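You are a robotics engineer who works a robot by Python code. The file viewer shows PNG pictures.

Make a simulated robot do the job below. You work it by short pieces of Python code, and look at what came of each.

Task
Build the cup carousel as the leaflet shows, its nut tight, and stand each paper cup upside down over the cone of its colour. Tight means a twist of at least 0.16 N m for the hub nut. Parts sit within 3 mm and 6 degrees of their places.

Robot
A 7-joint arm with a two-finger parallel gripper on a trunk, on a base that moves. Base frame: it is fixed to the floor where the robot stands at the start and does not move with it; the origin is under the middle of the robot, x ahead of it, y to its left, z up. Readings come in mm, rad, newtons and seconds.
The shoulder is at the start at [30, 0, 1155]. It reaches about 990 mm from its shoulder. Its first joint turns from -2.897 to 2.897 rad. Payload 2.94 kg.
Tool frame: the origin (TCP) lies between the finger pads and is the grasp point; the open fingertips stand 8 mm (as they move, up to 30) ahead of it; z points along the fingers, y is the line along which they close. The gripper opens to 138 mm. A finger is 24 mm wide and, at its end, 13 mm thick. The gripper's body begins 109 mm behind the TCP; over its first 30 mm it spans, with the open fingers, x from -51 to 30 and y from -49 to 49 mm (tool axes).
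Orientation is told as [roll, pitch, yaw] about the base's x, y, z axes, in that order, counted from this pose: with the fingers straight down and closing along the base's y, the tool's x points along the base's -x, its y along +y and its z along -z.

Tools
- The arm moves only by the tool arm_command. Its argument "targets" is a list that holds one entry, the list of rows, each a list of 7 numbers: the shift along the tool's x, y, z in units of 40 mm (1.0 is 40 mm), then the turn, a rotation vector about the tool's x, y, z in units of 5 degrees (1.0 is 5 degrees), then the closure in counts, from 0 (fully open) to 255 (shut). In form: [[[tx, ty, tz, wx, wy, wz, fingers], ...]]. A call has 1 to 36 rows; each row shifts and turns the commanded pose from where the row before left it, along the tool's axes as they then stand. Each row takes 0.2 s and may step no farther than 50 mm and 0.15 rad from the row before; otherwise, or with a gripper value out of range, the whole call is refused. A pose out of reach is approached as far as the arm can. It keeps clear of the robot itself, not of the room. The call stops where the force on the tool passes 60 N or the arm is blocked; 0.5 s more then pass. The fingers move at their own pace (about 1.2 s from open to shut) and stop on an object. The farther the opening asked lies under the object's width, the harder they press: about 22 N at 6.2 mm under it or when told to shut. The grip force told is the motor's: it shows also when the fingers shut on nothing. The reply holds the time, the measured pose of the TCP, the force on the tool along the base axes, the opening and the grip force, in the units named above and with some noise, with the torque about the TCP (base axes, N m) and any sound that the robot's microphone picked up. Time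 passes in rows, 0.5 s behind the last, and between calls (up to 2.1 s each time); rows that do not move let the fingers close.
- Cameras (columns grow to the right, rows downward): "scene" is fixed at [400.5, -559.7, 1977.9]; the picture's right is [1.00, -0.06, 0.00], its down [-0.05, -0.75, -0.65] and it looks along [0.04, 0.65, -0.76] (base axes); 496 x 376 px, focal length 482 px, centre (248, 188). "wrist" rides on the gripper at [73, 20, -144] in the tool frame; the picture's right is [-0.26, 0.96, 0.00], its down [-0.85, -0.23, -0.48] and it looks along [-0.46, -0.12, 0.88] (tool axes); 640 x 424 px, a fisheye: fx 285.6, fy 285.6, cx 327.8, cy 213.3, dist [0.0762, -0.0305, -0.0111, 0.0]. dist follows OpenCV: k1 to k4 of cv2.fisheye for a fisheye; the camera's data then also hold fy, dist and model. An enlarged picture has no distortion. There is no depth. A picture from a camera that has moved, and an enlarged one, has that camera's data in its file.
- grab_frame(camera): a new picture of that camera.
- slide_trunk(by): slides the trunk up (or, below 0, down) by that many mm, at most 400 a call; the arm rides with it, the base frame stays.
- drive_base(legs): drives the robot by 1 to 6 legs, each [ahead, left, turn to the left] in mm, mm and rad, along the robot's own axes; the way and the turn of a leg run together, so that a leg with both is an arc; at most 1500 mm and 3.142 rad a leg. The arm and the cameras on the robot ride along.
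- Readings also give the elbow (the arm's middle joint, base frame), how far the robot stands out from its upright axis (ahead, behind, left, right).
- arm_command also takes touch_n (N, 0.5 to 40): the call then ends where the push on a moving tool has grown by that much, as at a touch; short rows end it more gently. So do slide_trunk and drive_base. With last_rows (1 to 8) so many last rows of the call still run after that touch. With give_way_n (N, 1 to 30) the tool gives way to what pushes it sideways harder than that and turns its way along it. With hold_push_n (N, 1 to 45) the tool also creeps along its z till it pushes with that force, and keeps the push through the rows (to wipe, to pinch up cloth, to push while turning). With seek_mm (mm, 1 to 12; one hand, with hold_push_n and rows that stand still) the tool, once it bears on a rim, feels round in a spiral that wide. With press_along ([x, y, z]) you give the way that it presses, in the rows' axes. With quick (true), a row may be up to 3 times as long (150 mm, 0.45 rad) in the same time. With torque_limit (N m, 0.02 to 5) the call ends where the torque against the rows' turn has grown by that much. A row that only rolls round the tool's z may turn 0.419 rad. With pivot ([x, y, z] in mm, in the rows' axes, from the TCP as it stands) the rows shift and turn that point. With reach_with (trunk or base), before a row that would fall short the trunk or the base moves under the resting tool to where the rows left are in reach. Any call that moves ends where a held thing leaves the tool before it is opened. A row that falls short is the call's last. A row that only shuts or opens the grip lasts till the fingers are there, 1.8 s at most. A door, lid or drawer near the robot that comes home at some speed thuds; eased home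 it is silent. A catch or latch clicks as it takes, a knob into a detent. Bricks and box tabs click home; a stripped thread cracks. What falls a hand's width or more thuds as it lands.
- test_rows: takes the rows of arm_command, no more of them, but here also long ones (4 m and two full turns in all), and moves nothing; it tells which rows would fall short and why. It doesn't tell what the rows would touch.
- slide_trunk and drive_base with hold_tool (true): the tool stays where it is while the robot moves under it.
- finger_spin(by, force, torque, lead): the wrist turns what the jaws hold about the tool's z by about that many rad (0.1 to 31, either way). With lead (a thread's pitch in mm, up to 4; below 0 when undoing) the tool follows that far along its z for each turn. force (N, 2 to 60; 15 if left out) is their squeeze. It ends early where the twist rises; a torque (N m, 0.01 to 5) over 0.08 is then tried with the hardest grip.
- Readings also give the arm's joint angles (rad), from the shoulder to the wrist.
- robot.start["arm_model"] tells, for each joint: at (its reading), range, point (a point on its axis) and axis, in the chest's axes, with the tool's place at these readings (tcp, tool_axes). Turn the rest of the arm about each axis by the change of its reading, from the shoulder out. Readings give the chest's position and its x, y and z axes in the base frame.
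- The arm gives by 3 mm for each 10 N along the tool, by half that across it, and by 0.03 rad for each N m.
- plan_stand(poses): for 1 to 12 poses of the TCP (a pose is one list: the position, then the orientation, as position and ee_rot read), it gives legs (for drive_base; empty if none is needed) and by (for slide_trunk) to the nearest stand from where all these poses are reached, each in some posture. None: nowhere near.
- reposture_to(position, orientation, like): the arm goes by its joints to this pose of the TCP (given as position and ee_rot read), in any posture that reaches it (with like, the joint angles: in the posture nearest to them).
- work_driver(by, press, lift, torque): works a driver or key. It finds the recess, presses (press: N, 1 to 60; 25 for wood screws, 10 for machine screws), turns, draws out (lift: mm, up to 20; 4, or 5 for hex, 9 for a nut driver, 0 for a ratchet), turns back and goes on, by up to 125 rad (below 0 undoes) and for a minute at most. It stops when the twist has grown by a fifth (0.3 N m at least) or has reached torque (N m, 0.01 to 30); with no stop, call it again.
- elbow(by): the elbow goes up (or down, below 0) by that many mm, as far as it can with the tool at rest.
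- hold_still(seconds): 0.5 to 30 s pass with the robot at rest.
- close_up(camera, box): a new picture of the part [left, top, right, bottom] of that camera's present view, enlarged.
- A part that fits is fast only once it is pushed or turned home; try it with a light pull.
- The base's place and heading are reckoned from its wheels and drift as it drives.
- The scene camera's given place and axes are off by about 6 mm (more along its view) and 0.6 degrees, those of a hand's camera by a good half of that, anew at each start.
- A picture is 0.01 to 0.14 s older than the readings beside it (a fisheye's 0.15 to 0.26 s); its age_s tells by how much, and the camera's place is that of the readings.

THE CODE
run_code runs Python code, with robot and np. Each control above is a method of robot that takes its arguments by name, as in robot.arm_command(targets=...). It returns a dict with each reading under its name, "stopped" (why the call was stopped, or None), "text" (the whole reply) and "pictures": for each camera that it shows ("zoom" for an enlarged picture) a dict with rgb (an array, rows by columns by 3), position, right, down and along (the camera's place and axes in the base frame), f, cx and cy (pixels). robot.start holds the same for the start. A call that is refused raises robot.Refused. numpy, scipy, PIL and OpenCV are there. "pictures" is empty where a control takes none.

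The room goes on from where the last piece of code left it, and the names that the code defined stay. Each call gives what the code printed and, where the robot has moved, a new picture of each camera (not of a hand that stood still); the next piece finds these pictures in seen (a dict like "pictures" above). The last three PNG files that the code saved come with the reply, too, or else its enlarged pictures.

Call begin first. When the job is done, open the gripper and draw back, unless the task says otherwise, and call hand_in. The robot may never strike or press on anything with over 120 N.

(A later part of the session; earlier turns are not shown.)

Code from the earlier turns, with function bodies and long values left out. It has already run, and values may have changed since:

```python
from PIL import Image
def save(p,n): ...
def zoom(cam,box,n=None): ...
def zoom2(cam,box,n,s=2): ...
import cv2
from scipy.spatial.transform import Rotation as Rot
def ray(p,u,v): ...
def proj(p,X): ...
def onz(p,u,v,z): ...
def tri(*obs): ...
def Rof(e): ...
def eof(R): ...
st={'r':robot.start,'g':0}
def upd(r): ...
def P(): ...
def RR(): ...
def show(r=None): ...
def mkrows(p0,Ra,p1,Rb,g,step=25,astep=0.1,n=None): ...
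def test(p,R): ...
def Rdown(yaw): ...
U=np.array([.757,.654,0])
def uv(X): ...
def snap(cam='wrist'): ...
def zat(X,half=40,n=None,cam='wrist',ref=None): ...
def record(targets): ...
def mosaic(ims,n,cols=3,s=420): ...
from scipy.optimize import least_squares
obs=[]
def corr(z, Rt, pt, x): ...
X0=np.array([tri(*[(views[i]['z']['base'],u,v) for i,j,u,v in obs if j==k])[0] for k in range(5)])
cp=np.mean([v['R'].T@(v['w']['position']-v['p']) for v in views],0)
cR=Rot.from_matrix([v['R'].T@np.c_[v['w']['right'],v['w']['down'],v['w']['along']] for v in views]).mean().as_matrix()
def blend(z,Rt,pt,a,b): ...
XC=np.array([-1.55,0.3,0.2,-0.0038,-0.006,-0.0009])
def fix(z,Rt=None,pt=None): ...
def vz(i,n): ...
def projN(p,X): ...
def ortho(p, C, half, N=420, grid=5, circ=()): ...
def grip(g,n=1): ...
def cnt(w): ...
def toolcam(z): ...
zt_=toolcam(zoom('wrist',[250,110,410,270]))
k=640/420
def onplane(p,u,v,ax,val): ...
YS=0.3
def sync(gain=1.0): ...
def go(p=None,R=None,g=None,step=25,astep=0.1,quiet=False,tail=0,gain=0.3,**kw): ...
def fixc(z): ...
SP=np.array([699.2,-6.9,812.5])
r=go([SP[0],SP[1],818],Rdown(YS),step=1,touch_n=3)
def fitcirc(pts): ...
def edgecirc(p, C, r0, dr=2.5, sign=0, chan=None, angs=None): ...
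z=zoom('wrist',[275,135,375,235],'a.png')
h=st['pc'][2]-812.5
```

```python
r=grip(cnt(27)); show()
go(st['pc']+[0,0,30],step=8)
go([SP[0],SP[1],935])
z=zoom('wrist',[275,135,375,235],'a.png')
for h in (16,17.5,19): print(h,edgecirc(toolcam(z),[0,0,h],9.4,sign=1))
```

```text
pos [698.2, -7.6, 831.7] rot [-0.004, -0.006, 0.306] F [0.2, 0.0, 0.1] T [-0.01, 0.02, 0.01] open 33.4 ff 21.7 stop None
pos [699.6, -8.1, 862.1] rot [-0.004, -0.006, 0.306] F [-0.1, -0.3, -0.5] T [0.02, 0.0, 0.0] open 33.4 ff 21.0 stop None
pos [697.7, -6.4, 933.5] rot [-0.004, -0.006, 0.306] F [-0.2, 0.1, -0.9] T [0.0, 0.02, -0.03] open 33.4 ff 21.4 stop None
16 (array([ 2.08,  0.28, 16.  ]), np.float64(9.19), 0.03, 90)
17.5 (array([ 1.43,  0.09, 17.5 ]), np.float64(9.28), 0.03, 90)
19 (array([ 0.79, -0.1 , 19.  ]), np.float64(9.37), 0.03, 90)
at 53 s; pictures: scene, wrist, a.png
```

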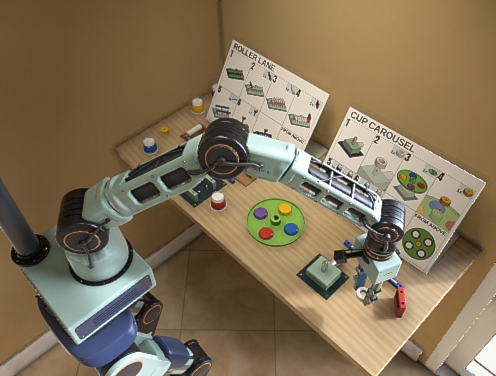

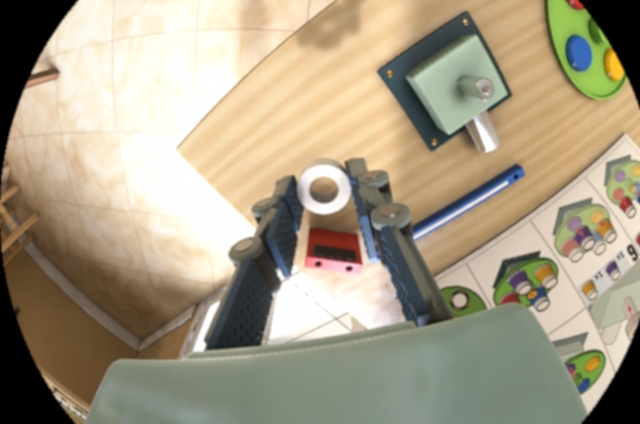

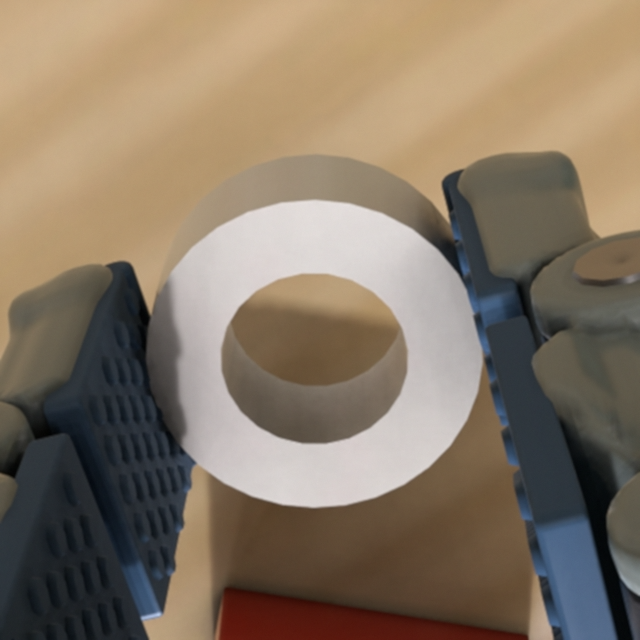

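```python
def res(x):
    X=x.reshape(-1,3);o=[]
    for i,j,u,v in obs:
        z=vz(i,'base'); o+=list((proj(z,X[j])-[u,v])/z['f']*320)
    return np.array(o)
FE=least_squares(res,X0.ravel()).x.reshape(-1,3); print(FE.round(2), FE[:4].mean(0))
def screw(z,X):
    im=np.asarray(z['rgb']).astype(float); u,v=proj(z,X)
    sc=z['f']/((X-z['position'])@z['along']); h=int(sc*7)
    a,b=int(u)-h,int(v)-h
    if a<0 or b<0 or a+2*h>=im.shape[1] or b+2*h>=im.shape[0]: return None
    w=im[b:b+2*h+1,a:a+2*h+1]
    mk=((w[...,0]-w[...,2])>10).astype(np.uint8); mk=cv2.morphologyEx(mk,cv2.MORPH_CLOSE,np.ones((7,7)))
    n,lab,stt,cen=cv2.connectedComponentsWithStats(mk)
    if n<2: return None
    k=1+np.argmin(np.hypot(cen[1:,0]-h,cen[1:,1]-h)+1000*(stt[1:,4]<sc*sc*6))
    pts=np.argwhere(lab==k)[:,::-1]; hh=cv2.convexHull(pts.astype(np.int32)); M=cv2.moments(hh)
    if M['m00']==0: return None
    return a+M['m10']/M['m00']+.5,b+M['m01']/M['m00']+.5,M['m00']/sc/sc
def screwcheck(ks=(0,1,2,3)):
    w=fixc(snap()); out=[]
    for k in ks:
        z=fixc(zat(FE[k],25,ref=w)); s=screw(z,FE[k])
        if s: out.append((k,(onz(z,s[0],s[1],FE[k][2])-FE[k])[:2].round(2),round(s[2],1)))
    return out
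SHX=np.array([629.1,111.3])
Rs=Rdown(YS)
def tcp_for(xy,off,R,z): 
    p=np.r_[xy,0]-R@np.r_[off[0],off[1],0]; p[2]=z; return p
go(tcp_for(SHX,(0.7,-0.1),Rs,935),Rs)
go(tcp_for(SHX,(0.7,-0.1),Rs,915),Rs,step=10)
print(st['pc'],screwcheck())
z=zoom('wrist',[265,110,385,230],'a.png')
zoom2('scene',[295,225,365,295],'b.png',1)
```

```text
[[567.72 119.36 802.89]
 [630.11 173.31 802.37]
 [690.51 103.5  803.07]
 [628.16  49.7  803.14]
 [629.25 111.25 873.84]] [629.12428765 111.46361269 802.86683037]
pos [631.1, 111.8, 935.8] rot [0.005, 0.002, 0.302] F [0.1, -0.7, -0.4] T [0.02, 0.0, 0.0] open 33.4 ff 20.9 stop None
pos [629.1, 111.5, 916.8] rot [0.006, -0.005, 0.303] F [0.4, 0.4, 0.4] T [0.01, 0.0, 0.03] open 33.4 ff 21.2 stop None
[629.54742847 111.57167846 915.54      ] [(0, array([-0.5 , -0.84]), np.float64(33.7)), (1, array([-0.54, -0.9 ]), np.float64(30.4)), (2, array([-0.87,  0.57]), np.float64(168.6)), (3, array([-0.71, -0.86]), np.float64(29.8))]
at 56 s; pictures: scene, wrist, a.png, b.png
```

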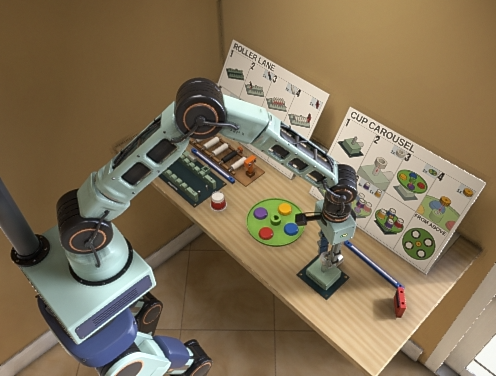

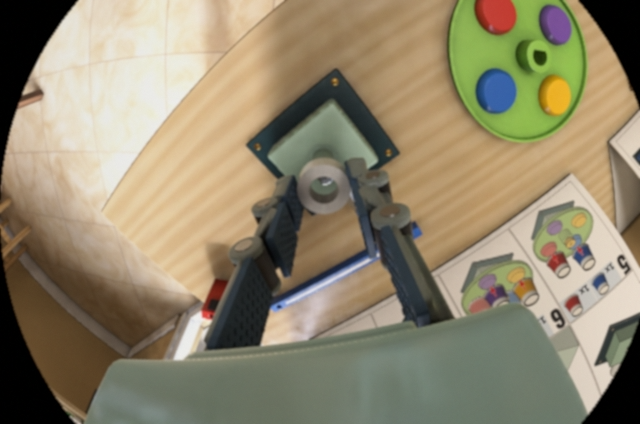

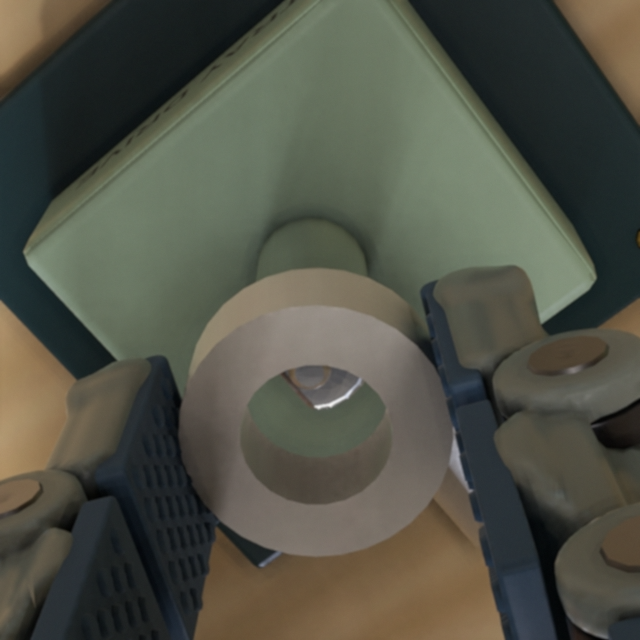

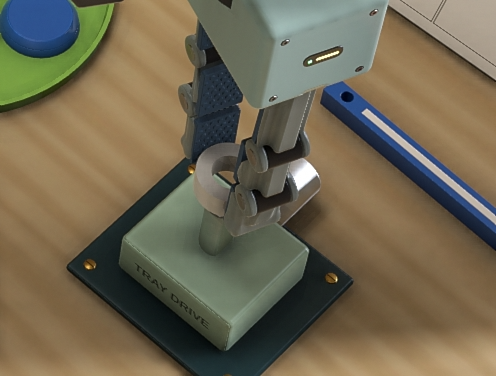

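```python
pt=tcp_for(SHX+[-0.5,-0.8],(0.7,-0.1),Rs,908)
go(pt,Rs,step=5,gain=0)
pt[2]=880
r=go(pt,Rs,step=1.5,touch_n=4,gain=0)
z=zoom('wrist',[265,110,385,230],'a.png')
```

```text
pos [629.4, 108.9, 907.3] rot [-0.003, -0.002, 0.302] F [-0.7, -0.1, -0.6] T [0.0, 0.02, -0.02] open 33.4 ff 21.7 stop None
pos [629.6, 110.8, 880.8] rot [-0.003, -0.002, 0.302] F [-0.4, -0.7, 0.0] T [-0.01, 0.0, 0.02] open 33.4 ff 21.1 stop None
at 61 s; pictures: scene, wrist, a.png
```

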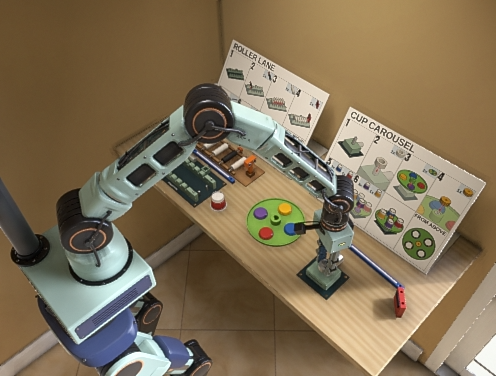

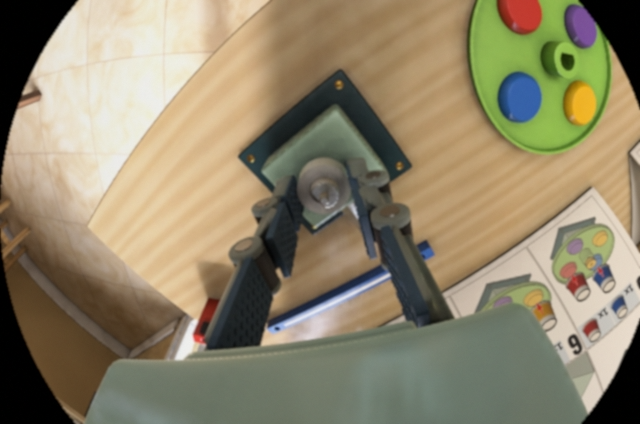

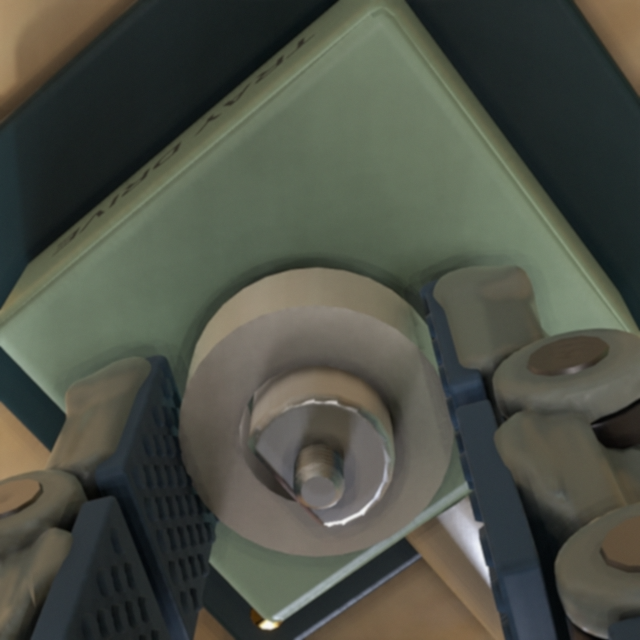

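```python
pt[2]=852
r=go(pt,Rs,step=1,touch_n=4,gain=0)
z=zoom('wrist',[265,130,385,250],'a.png')
zoom2('scene',[295,235,365,305],'b.png',1)
```

```text
pos [629.6, 111.2, 864.9] rot [-0.003, -0.002, 0.302] F [-0.4, 0.0, -0.6] T [0.04, 0.0, 0.0] open 33.4 ff 21.7 stop stopped in row 17: the force on the tool changed by as much as was asked; the commanded pose now lies on the row's line, as far along as the tool got
at 65 s; pictures: scene, wrist, a.png, b.png
```

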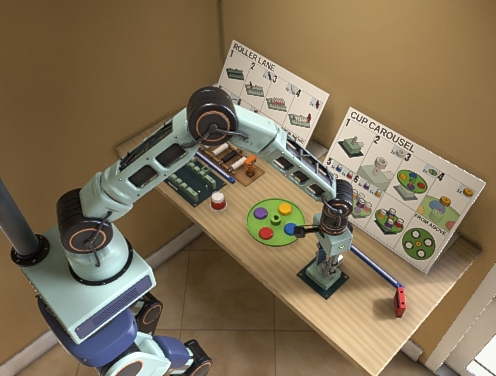

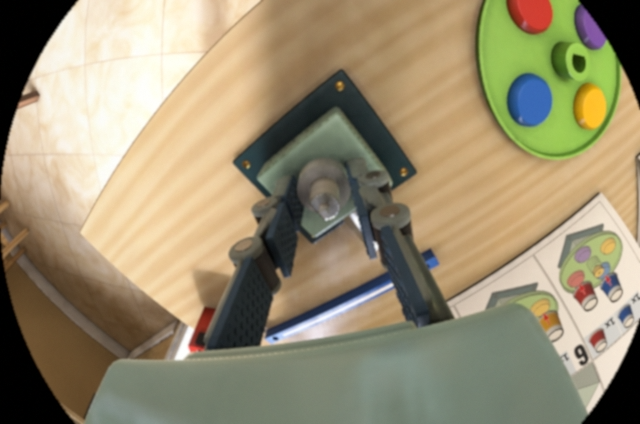

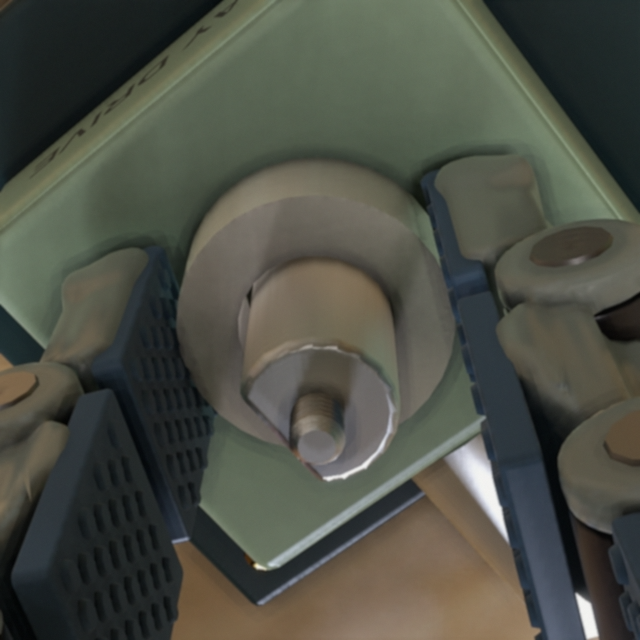

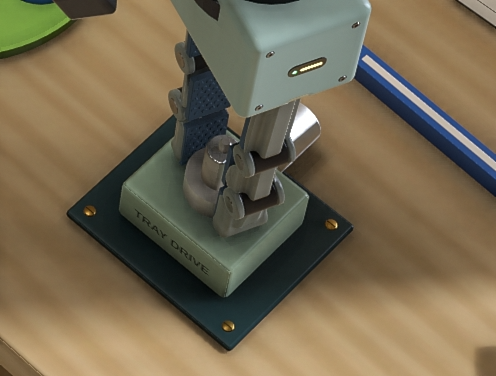

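```python
grip(cnt(52))
go(st['pc']+[0,0,75],step=15)
zoom('wrist',[265,100,385,220],'a.png')
PH=np.array([517,301,826.])
pv=[]
for p,y in [([560,290,940],-0.7),([540,320,930],0.1),([520,335,930],0.9),([517,301,900],-0.7)]:
    go(p,Rdown(y))
    w=fixc(snap())
    pv.append(dict(w=w,hub=fixc(zat(PH,35,ref=w)),all=fixc(zat(PH-[0,0,15],120,ref=w))))
mosaic([ortho(v['hub'],PH,20,N=600) for v in pv],'b.png',2,600)
mosaic([ortho(v['all'],[PH[0],PH[1],812],100,N=600,grid=10) for v in pv],'c.png',2,600)
```

```text
pos [630.7, 110.7, 942.4] rot [-0.003, -0.004, 0.302] F [0.5, -0.8, 1.1] T [-0.01, 0.01, 0.02] open 51.7 ff 0.0 stop None
pos [560.3, 290.6, 940.6] rot [0.002, -0.002, -0.708] F [0.6, 0.4, -0.1] T [0.01, -0.02, -0.02] open 51.7 ff 0.1 stop None
pos [540.3, 318.7, 931.2] rot [0.0, 0.002, 0.1] F [0.2, 0.1, 1.5] T [-0.04, 0.0, 0.0] open 51.7 ff 0.1 stop None
pos [519.7, 336.0, 931.4] rot [0.004, -0.002, 0.899] F [0.1, -0.6, 0.5] T [0.04, 0.0, 0.01] open 51.7 ff 0.0 stop None
pos [518.3, 301.4, 900.6] rot [-0.003, 0.005, -0.7] F [0.2, -0.2, 0.9] T [-0.01, -0.01, 0.03] open 51.7 ff 0.2 stop None
at 78 s; pictures: scene, wrist, a.png, b.png, c.png
```

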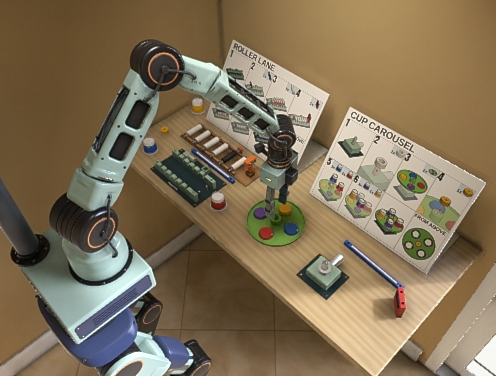

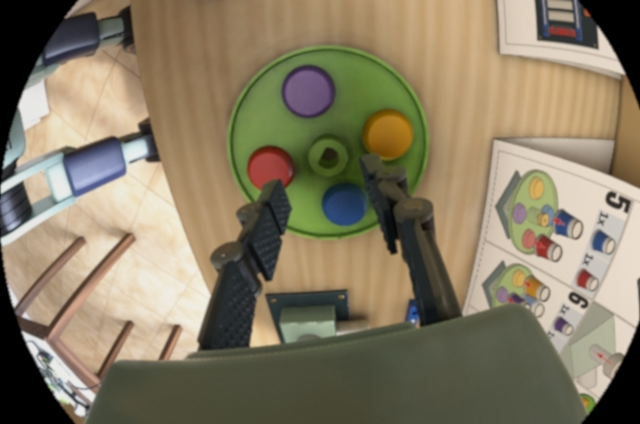

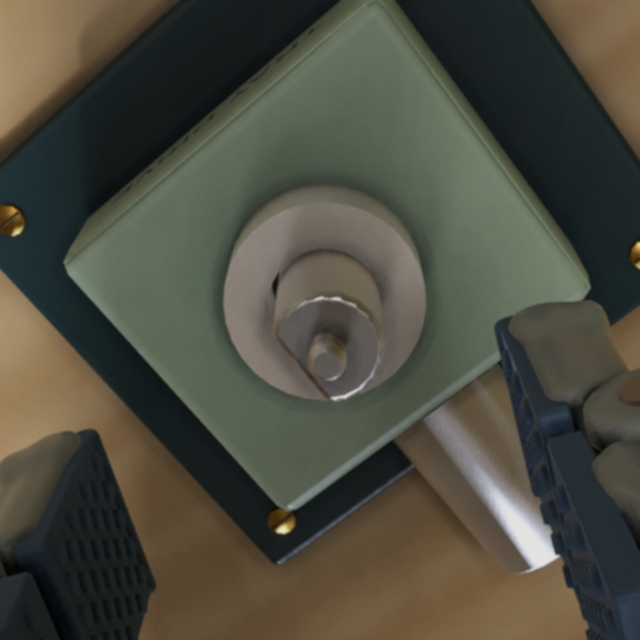

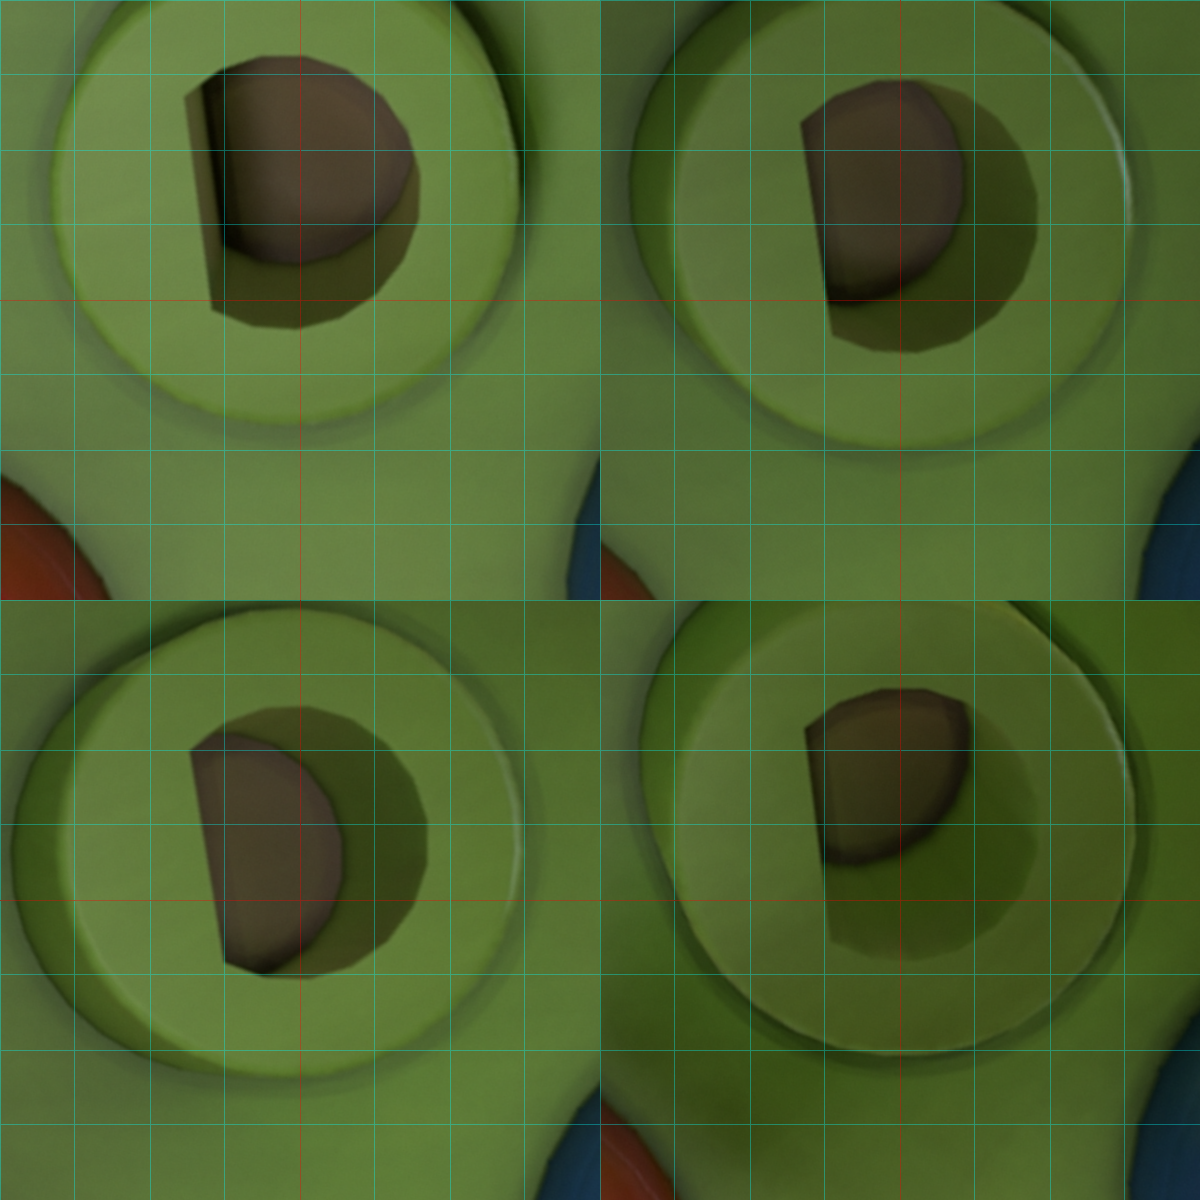

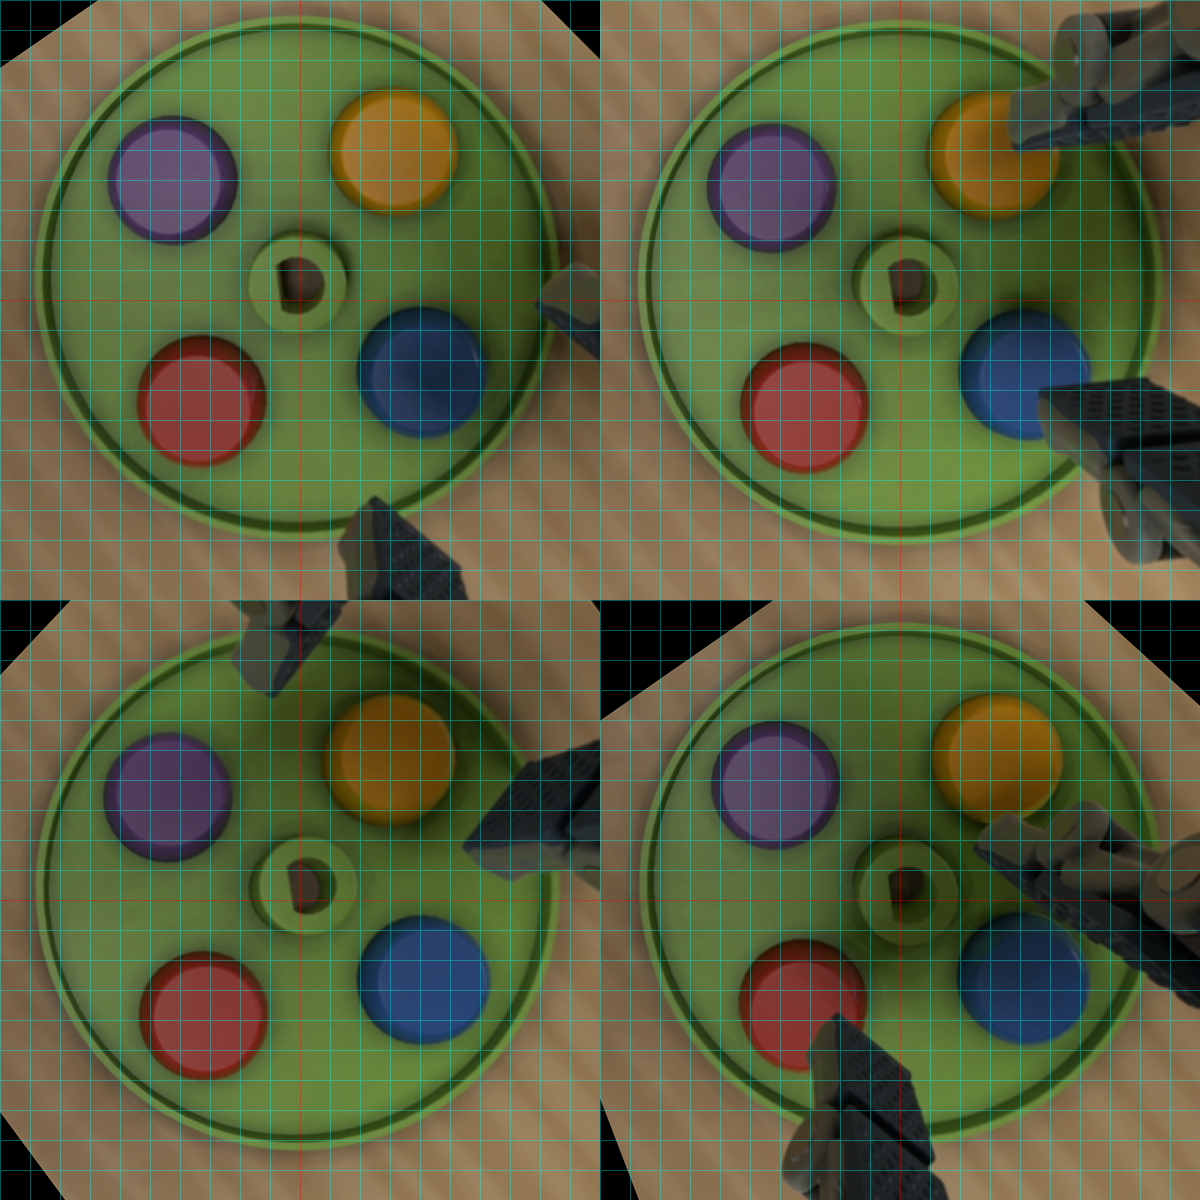

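```python
def settle(t=0.6):
    upd(robot.hold_still(seconds=t))
def colblob(im,kind):
    hsv=cv2.cvtColor(im,cv2.COLOR_RGB2HSV).astype(int);H,S,Vv=hsv[...,0],hsv[...,1],hsv[...,2]
    mk={'red':((H<8)|(H>172))&(S>110),'yel':(H>13)&(H<26)&(S>160),'blue':(H>98)&(H<120)&(S>110),'pur':(H>125)&(H<160)&(S>50)}[kind]
    return mk
PH=np.array([516.6,306.3,826.])
YP=np.radians(-82)
pv=[]
for p,y in [([517,306,900],-0.7),([525,280,920],YP),([517,306,880],YP)]:
    go(p,Rdown(y)); settle()
    w=fixc(snap())
    pv.append(dict(w=w,hub=fixc(zat(PH,35,ref=w)),all=fixc(zat(PH-[0,0,15],120,ref=w))))
print(st['r']['joint angles'])
mosaic([ortho(v['hub'],PH,20,N=600,circ=(9.1,15.4)) for v in pv]+[ortho(vz(8,'base'),[629.2,111.3,868],12,N=600,circ=(8.5,))],'b.png',2,600)
```

```text
pos [515.4, 307.7, 900.7] rot [-0.005, 0.003, -0.7] F [0.2, 0.7, 1.1] T [-0.02, 0.01, -0.01] open 51.7 ff 0.0 stop None
pos [525.8, 279.1, 920.2] rot [0.001, 0.003, -1.437] F [0.1, 0.6, -0.2] T [0.02, -0.02, -0.03] open 51.7 ff 0.1 stop None
pos [516.1, 307.3, 879.7] rot [0.001, 0.001, -1.434] F [0.1, 0.4, 0.7] T [0.03, -0.01, 0.01] open 51.7 ff 0.1 stop None
[-0.297, 0.827, -0.693, 1.794, 0.723, 0.792, 1.363]
at 83 s; pictures: scene, wrist, b.png
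```

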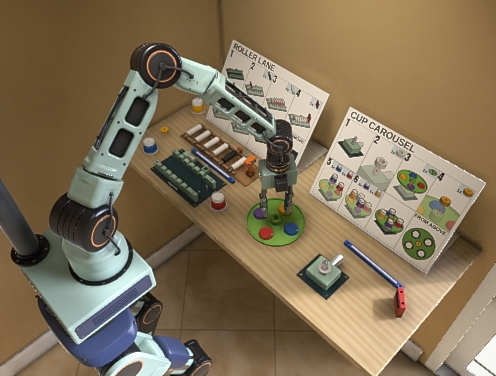

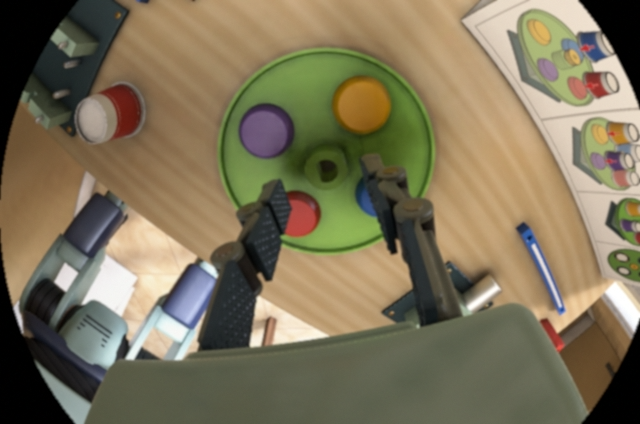

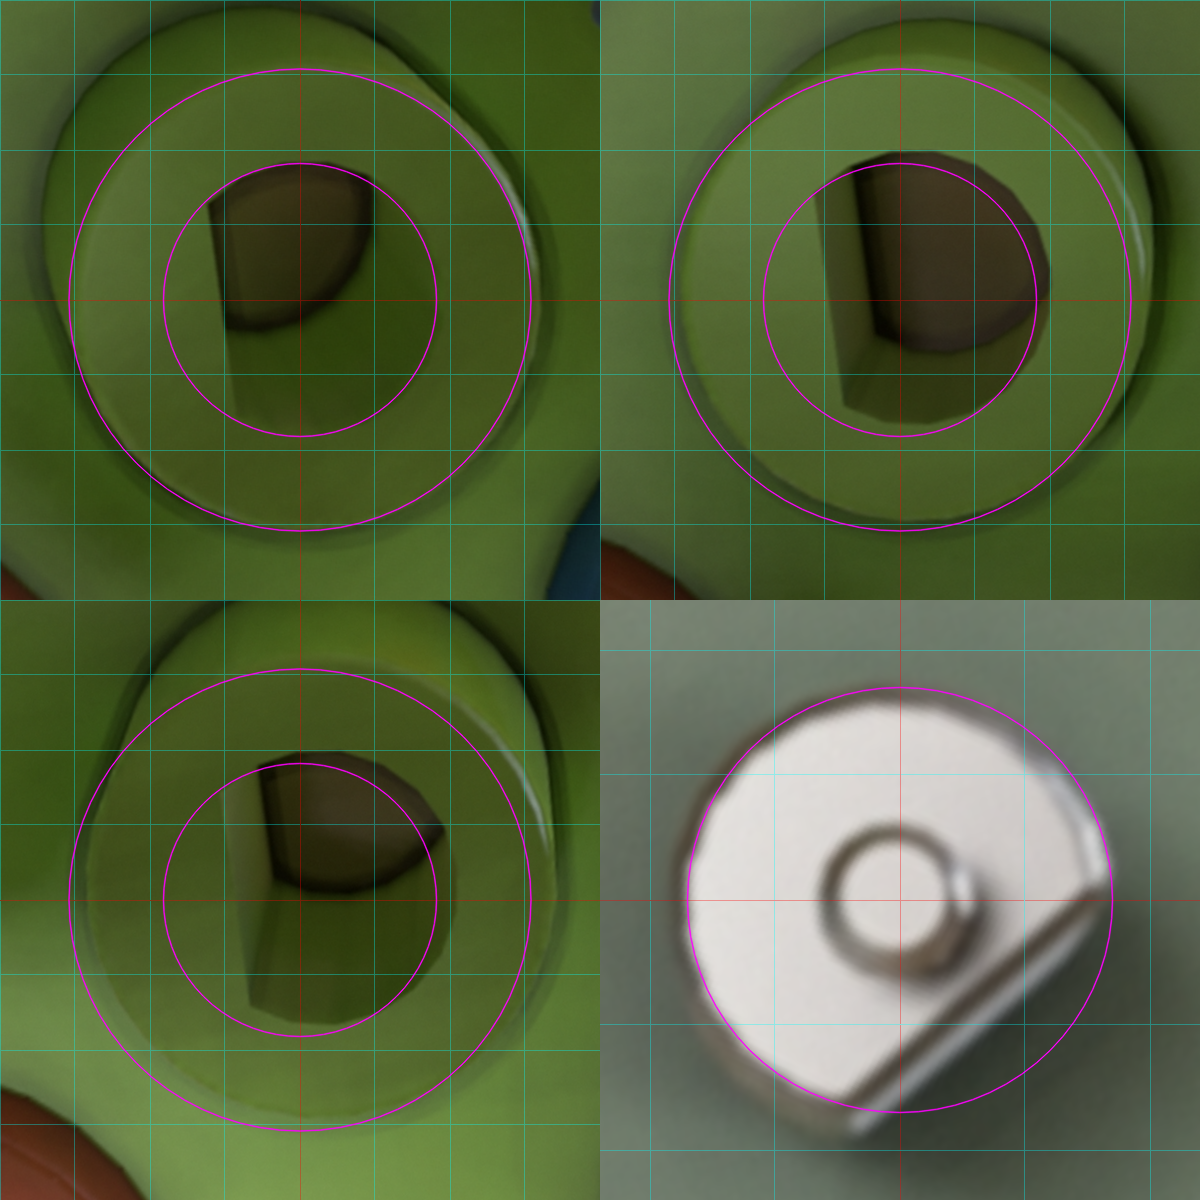

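```python
PH=np.array([517.8,307.1,826.]);YP=np.radians(-81.8)
go([PH[0],PH[1],865],Rdown(YP),g=cnt(43),step=8,gain=0.1)
r=go([PH[0],PH[1],838],Rdown(YP),step=2,touch_n=3,gain=0.1); settle()
z=zoom('wrist',[245,110,405,270],'a.png')
h=st['pc'][2]-826
Image.fromarray(ortho(toolcam(z),[0,0,h],20,N=600,circ=(9.1,15.4))).save('b.png')
zoom2('scene',[240,175,320,255],'c.png',1)
```

```text
pos [518.9, 306.2, 863.5] rot [0.0, -0.001, -1.426] F [-0.6, 0.5, -0.1] T [0.04, 0.01, 0.0] open 43.0 ff 0.2 stop None
pos [518.9, 305.9, 839.7] rot [0.0, -0.001, -1.426] F [-0.5, 0.4, -0.9] T [0.0, 0.01, 0.02] open 43.0 ff 0.2 stop None
at 88 s; pictures: scene, wrist, a.png, b.png, c.png
```

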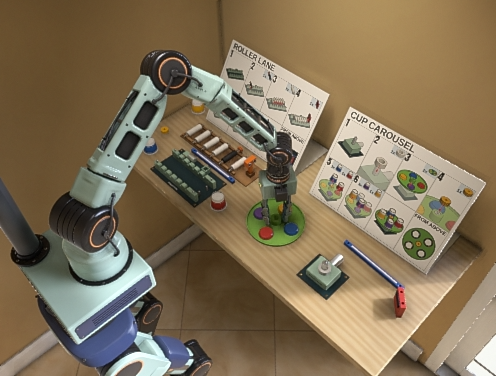

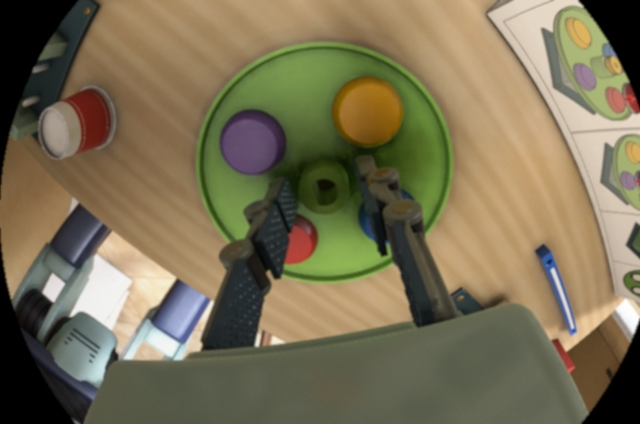

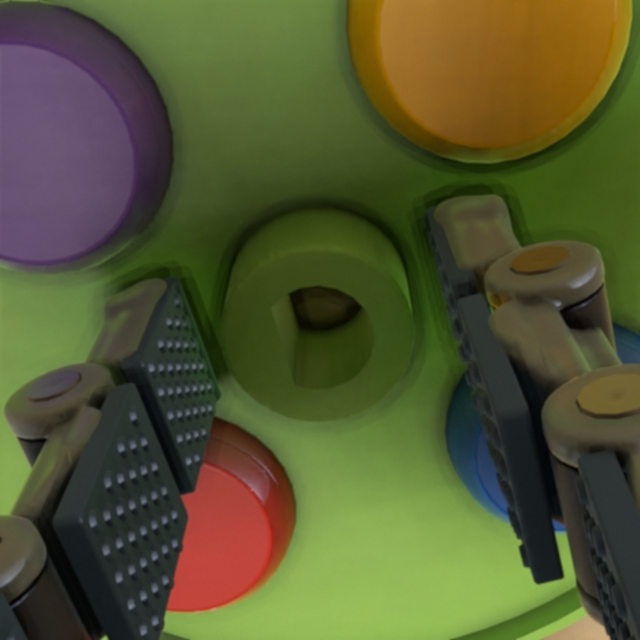

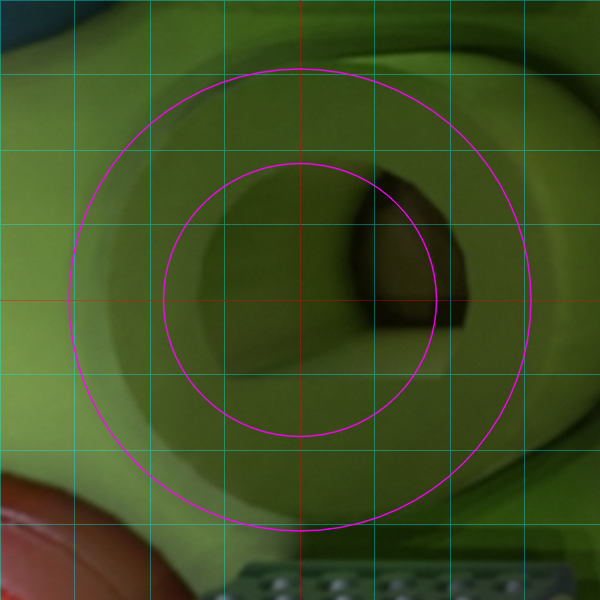

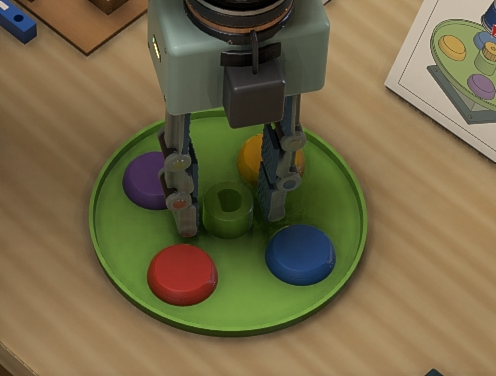

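```python
z0=z
r=grip(255); show()
go(st['pc']+[0,0,20],step=5,gain=0.1); settle(); show()
z=zoom('wrist',[245,110,405,270],'a.png')
Image.fromarray(ortho(toolcam(z),[0,0,16],20,N=600,circ=(9.1,15.4))).save('b.png')
za=toolcam(zoom('wrist',[185,30,465,310]))
for h in (28,30,32): print(edgecirc(za,[0,0,h],87,dr=3,chan=(-1,1,0),sign=-1,angs=np.r_[-120:120:3]))
zoom2('scene',[240,175,320,255],'c.png',1)
```

```text
pos [518.8, 305.9, 839.6] rot [0.0, -0.001, -1.426] F [1.1, 0.9, 0.5] T [-0.02, 0.11, 0.0] open 31.9 ff 21.9 stop None
pos [518.6, 306.2, 858.7] rot [0.0, -0.001, -1.426] F [0.5, 0.4, -0.8] T [0.01, -0.01, -0.02] open 31.9 ff 21.9 stop None
pos [518.8, 306.2, 858.5] rot [0.0, -0.001, -1.426] F [-0.2, -0.2, -1.4] T [-0.04, 0.0, 0.0] open 31.9 ff 21.8 stop None
(array([ 1.67,  0.4 , 28.  ]), np.float64(87.28), 0.08, 74)
(array([ 0.92,  0.16, 30.  ]), np.float64(88.24), 0.06, 70)
(array([ 0.09, -0.08, 32.  ]), np.float64(89.28), 0.07, 69)
at 90 s; pictures: scene, wrist, a.png, b.png, c.png
```

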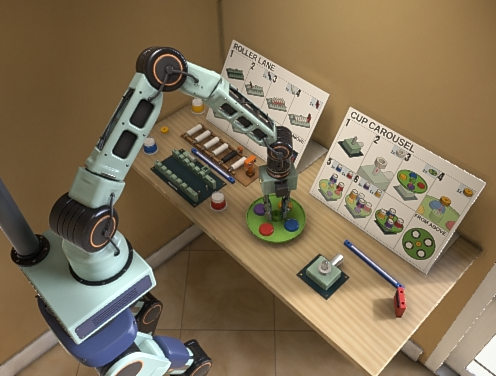

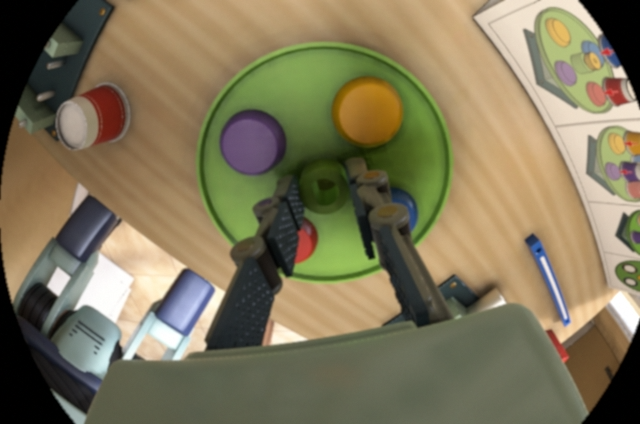

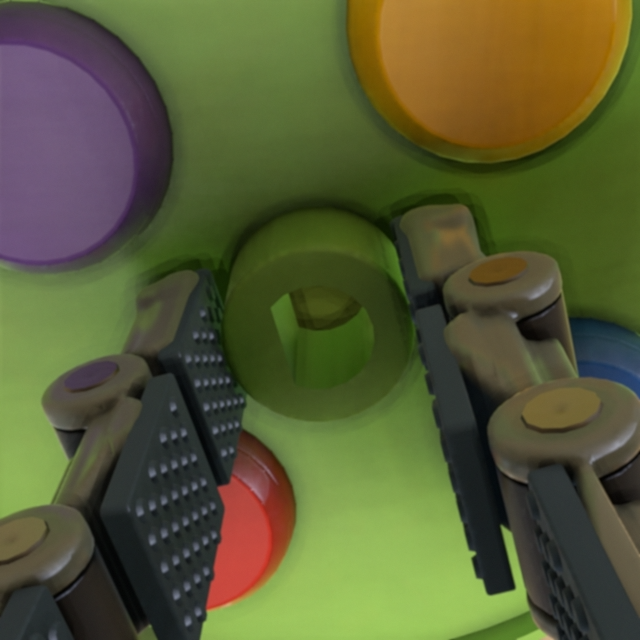

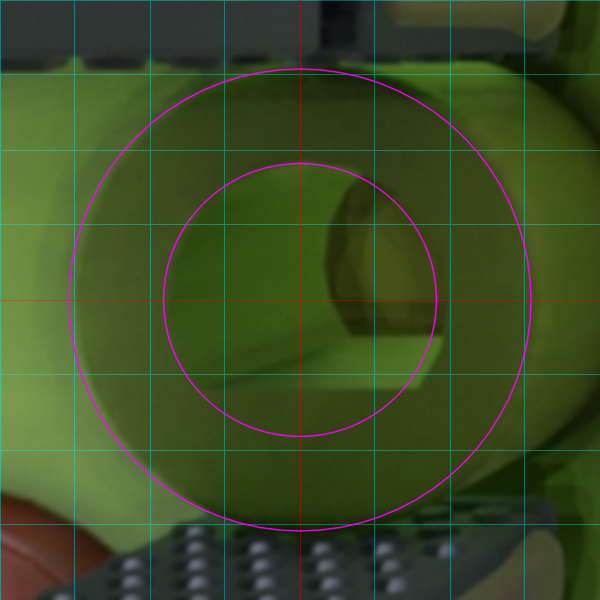

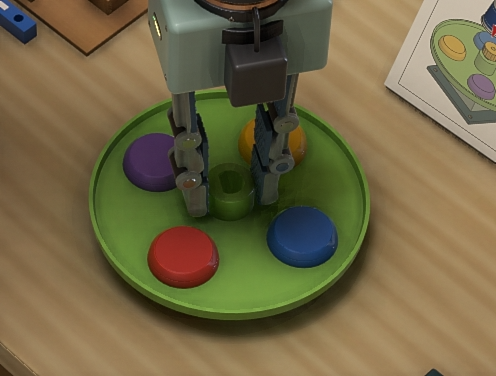

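```python
YT=np.radians(40.8);Rt=Rdown(YT)
go([PH[0],PH[1],940],step=15,gain=0.2)
go(np.r_[SHX,940]+U*75,Rt,step=15,astep=0.07,gain=0.2); settle()
print(st['pc'],eof(st['Rc']),screwcheck((0,3)))
go(np.r_[SHX,930]+U*80,Rt,step=15,astep=0.07,gain=0.2); settle()
print(st['pc'],eof(st['Rc']),screwcheck((0,3)))
z=zoom('wrist',[245,110,405,270])
Image.fromarray(ortho(toolcam(z),[0,0,16],20,N=600,circ=(9.1,15.4))).save('b.png')
```

```text
pos [517.6, 307.2, 940.4] rot [0.0, -0.001, -1.426] F [1.0, 0.1, -1.2] T [-0.03, -0.02, 0.0] open 31.9 ff 21.7 stop None
pos [685.7, 158.8, 938.8] rot [0.001, -0.001, 0.711] F [1.1, -0.2, -1.4] T [0.01, 0.02, 0.01] open 31.9 ff 21.8 stop None
[685.84 160.04 939.76] [ 1.99912420e-04 -2.00087529e-04  7.11875548e-01] [(0, array([ 0.29, -0.55]), np.float64(38.6)), (3, array([ 0.54, -0.68]), np.float64(36.3))]
pos [689.8, 163.2, 929.8] rot [-0.001, -0.001, 0.709] F [0.3, -0.1, -0.7] T [0.01, -0.01, -0.02] open 31.9 ff 21.5 stop None
[689.688 163.536 929.96 ] [-2.00247446e-04 -1.99752369e-04  7.11475388e-01] [(0, array([ 0.27, -1.23]), np.float64(39.1)), (3, array([ 0.4 , -1.28]), np.float64(36.9))]
at 100 s; pictures: scene, wrist, b.png
```

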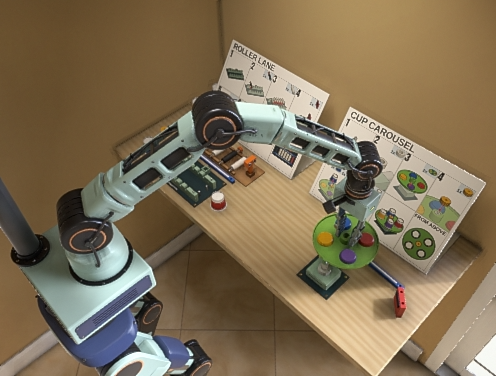

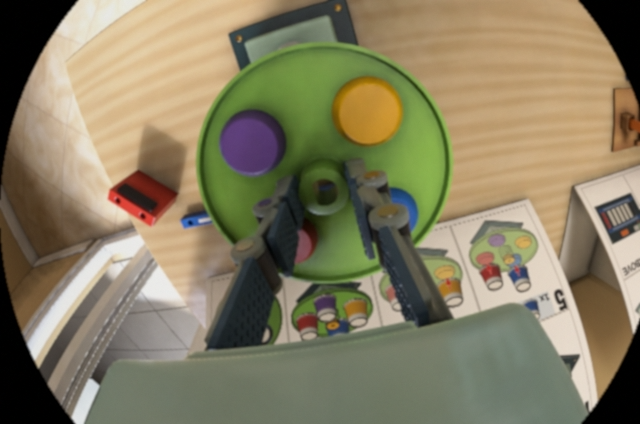

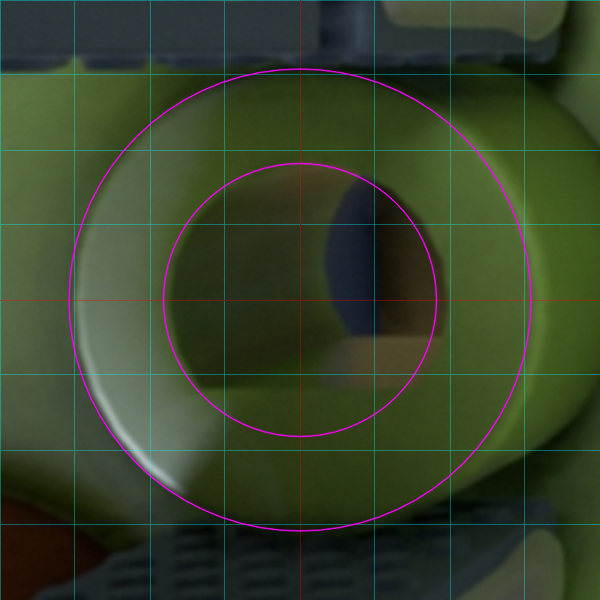

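```python
pt=tcp_for(SHX+[0.3,-0.7],(0.6,0),Rt,925)
go(pt,Rt,step=12,gain=0)
pt[2]=916; go(pt,Rt,step=4,gain=0); settle()
zoom('wrist',[295,160,355,220],'b.png')
pt[2]=880
r=go(pt,Rt,step=1,touch_n=4,gain=0); settle(); show()
zoom('wrist',[295,160,355,220],'a.png')
zoom2('scene',[280,210,370,300],'c.png',1)
```

```text
pos [628.2, 109.4, 925.1] rot [-0.001, -0.001, 0.709] F [0.6, -0.2, -0.6] T [0.02, 0.0, 0.01] open 31.9 ff 22.2 stop None
pos [628.5, 110.4, 916.0] rot [-0.001, -0.001, 0.709] F [0.5, -0.1, 0.1] T [-0.02, 0.01, -0.01] open 31.9 ff 22.0 stop None
pos [629.8, 109.7, 887.2] rot [-0.001, -0.001, 0.709] F [0.1, -0.5, 0.0] T [-0.03, 0.01, -0.01] open 31.9 ff 22.2 stop stopped in row 34: the force on the tool changed by as much as was asked; the commanded pose now lies on the row's line, as far along as the tool got
pos [629.8, 109.7, 887.2] rot [-0.001, -0.001, 0.709] F [0.8, -0.4, -0.2] T [-0.02, 0.0, -0.04] open 31.9 ff 21.9 stop None
at 111 s; pictures: scene, wrist, b.png, a.png, c.png
```

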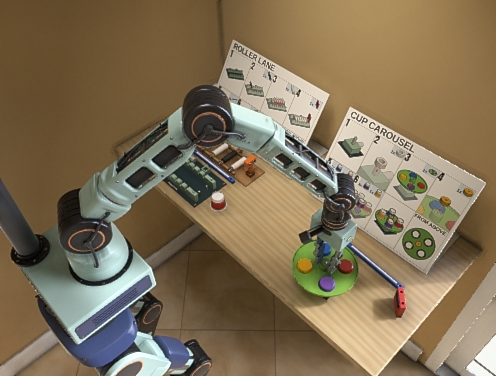

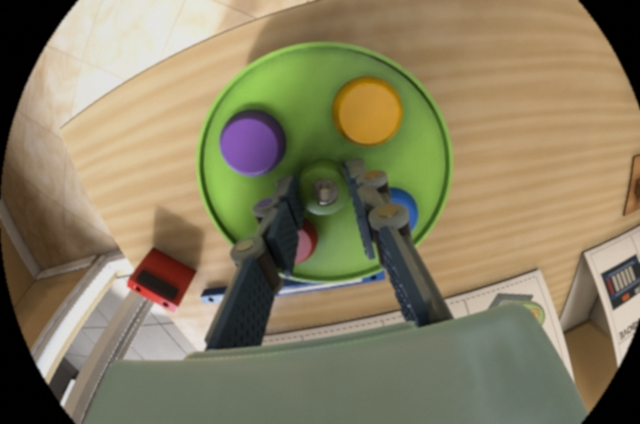

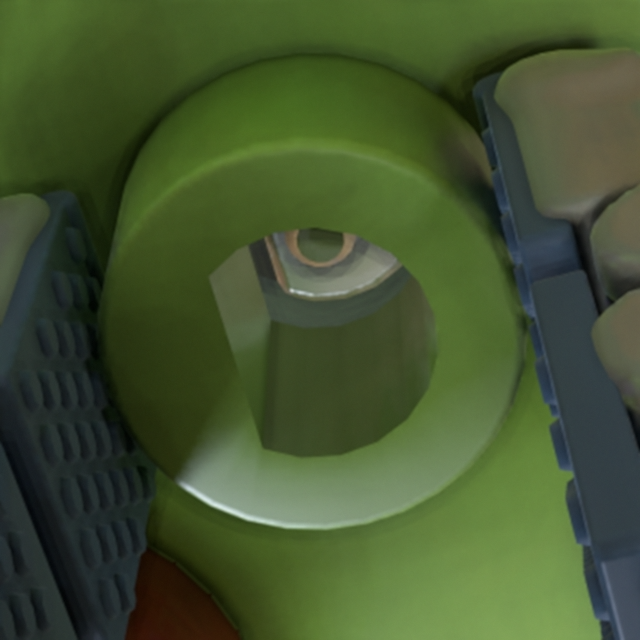

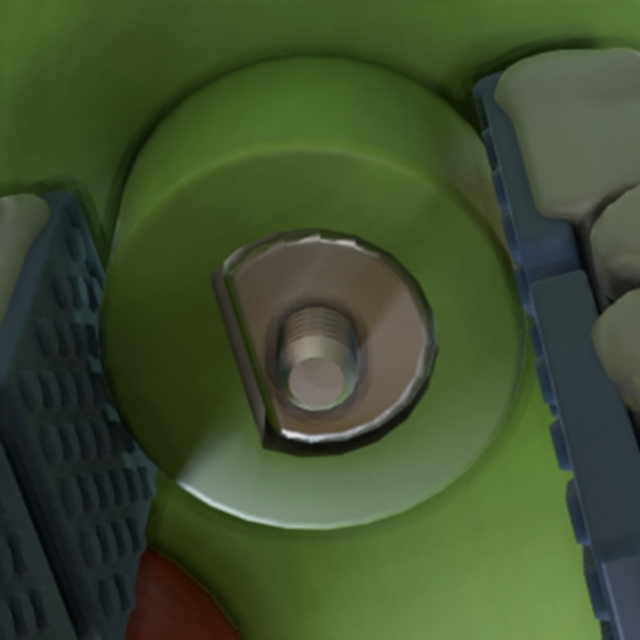

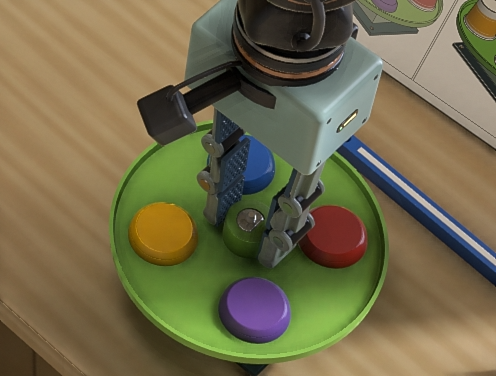

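```python
grip(cnt(44))
go(st['pc']+[0,0,45],step=10,gain=0.4)
cv_=[]
def cview():
    settle(); w=fixc(snap())
    cv_.append(dict(w=w,hub=fixc(zat(np.r_[SHX,872],30,ref=w)),all=fixc(zat(np.r_[SHX,858],135,ref=w))))
go(g=0,quiet=True); 
for p,y in [([629,111,935],YT),([660,135,960],YT),([650,100,940],-0.3),([620,130,940],1.7)]:
    go(p,Rdown(y)); cview()
mosaic([ortho(v['hub'],np.r_[SHX,870.5],20,N=600,circ=(3,9.1,15.4)) for v in cv_],'b.png',2,600)
mosaic([ortho(v['all'],np.r_[SHX,860],100,N=600,grid=10) for v in cv_],'c.png',2,600)
```

```text
pos [629.7, 109.9, 932.7] rot [-0.001, -0.003, 0.709] F [-0.8, -0.1, -0.1] T [-0.01, 0.01, 0.02] open 44.3 ff 0.1 stop None
pos [628.0, 110.6, 934.0] rot [0.0, 0.001, 0.709] F [-1.0, -0.5, 0.4] T [-0.04, 0.0, 0.0] open 137.9 ff 0.1 stop None
pos [660.6, 133.8, 958.1] rot [0.0, 0.004, 0.714] F [0.7, 0.1, 0.2] T [0.02, -0.05, 0.02] open 137.9 ff 0.0 stop None
pos [648.9, 101.7, 939.7] rot [-0.002, 0.003, -0.298] F [0.4, 1.0, 0.0] T [-0.04, -0.01, -0.06] open 137.9 ff 0.1 stop None
pos [620.1, 129.4, 939.6] rot [-0.003, 0.004, 1.704] F [0.1, -0.4, 0.0] T [-0.04, -0.03, 0.02] open 137.9 ff 0.1 stop None
at 125 s; pictures: scene, wrist, b.png, c.png
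```

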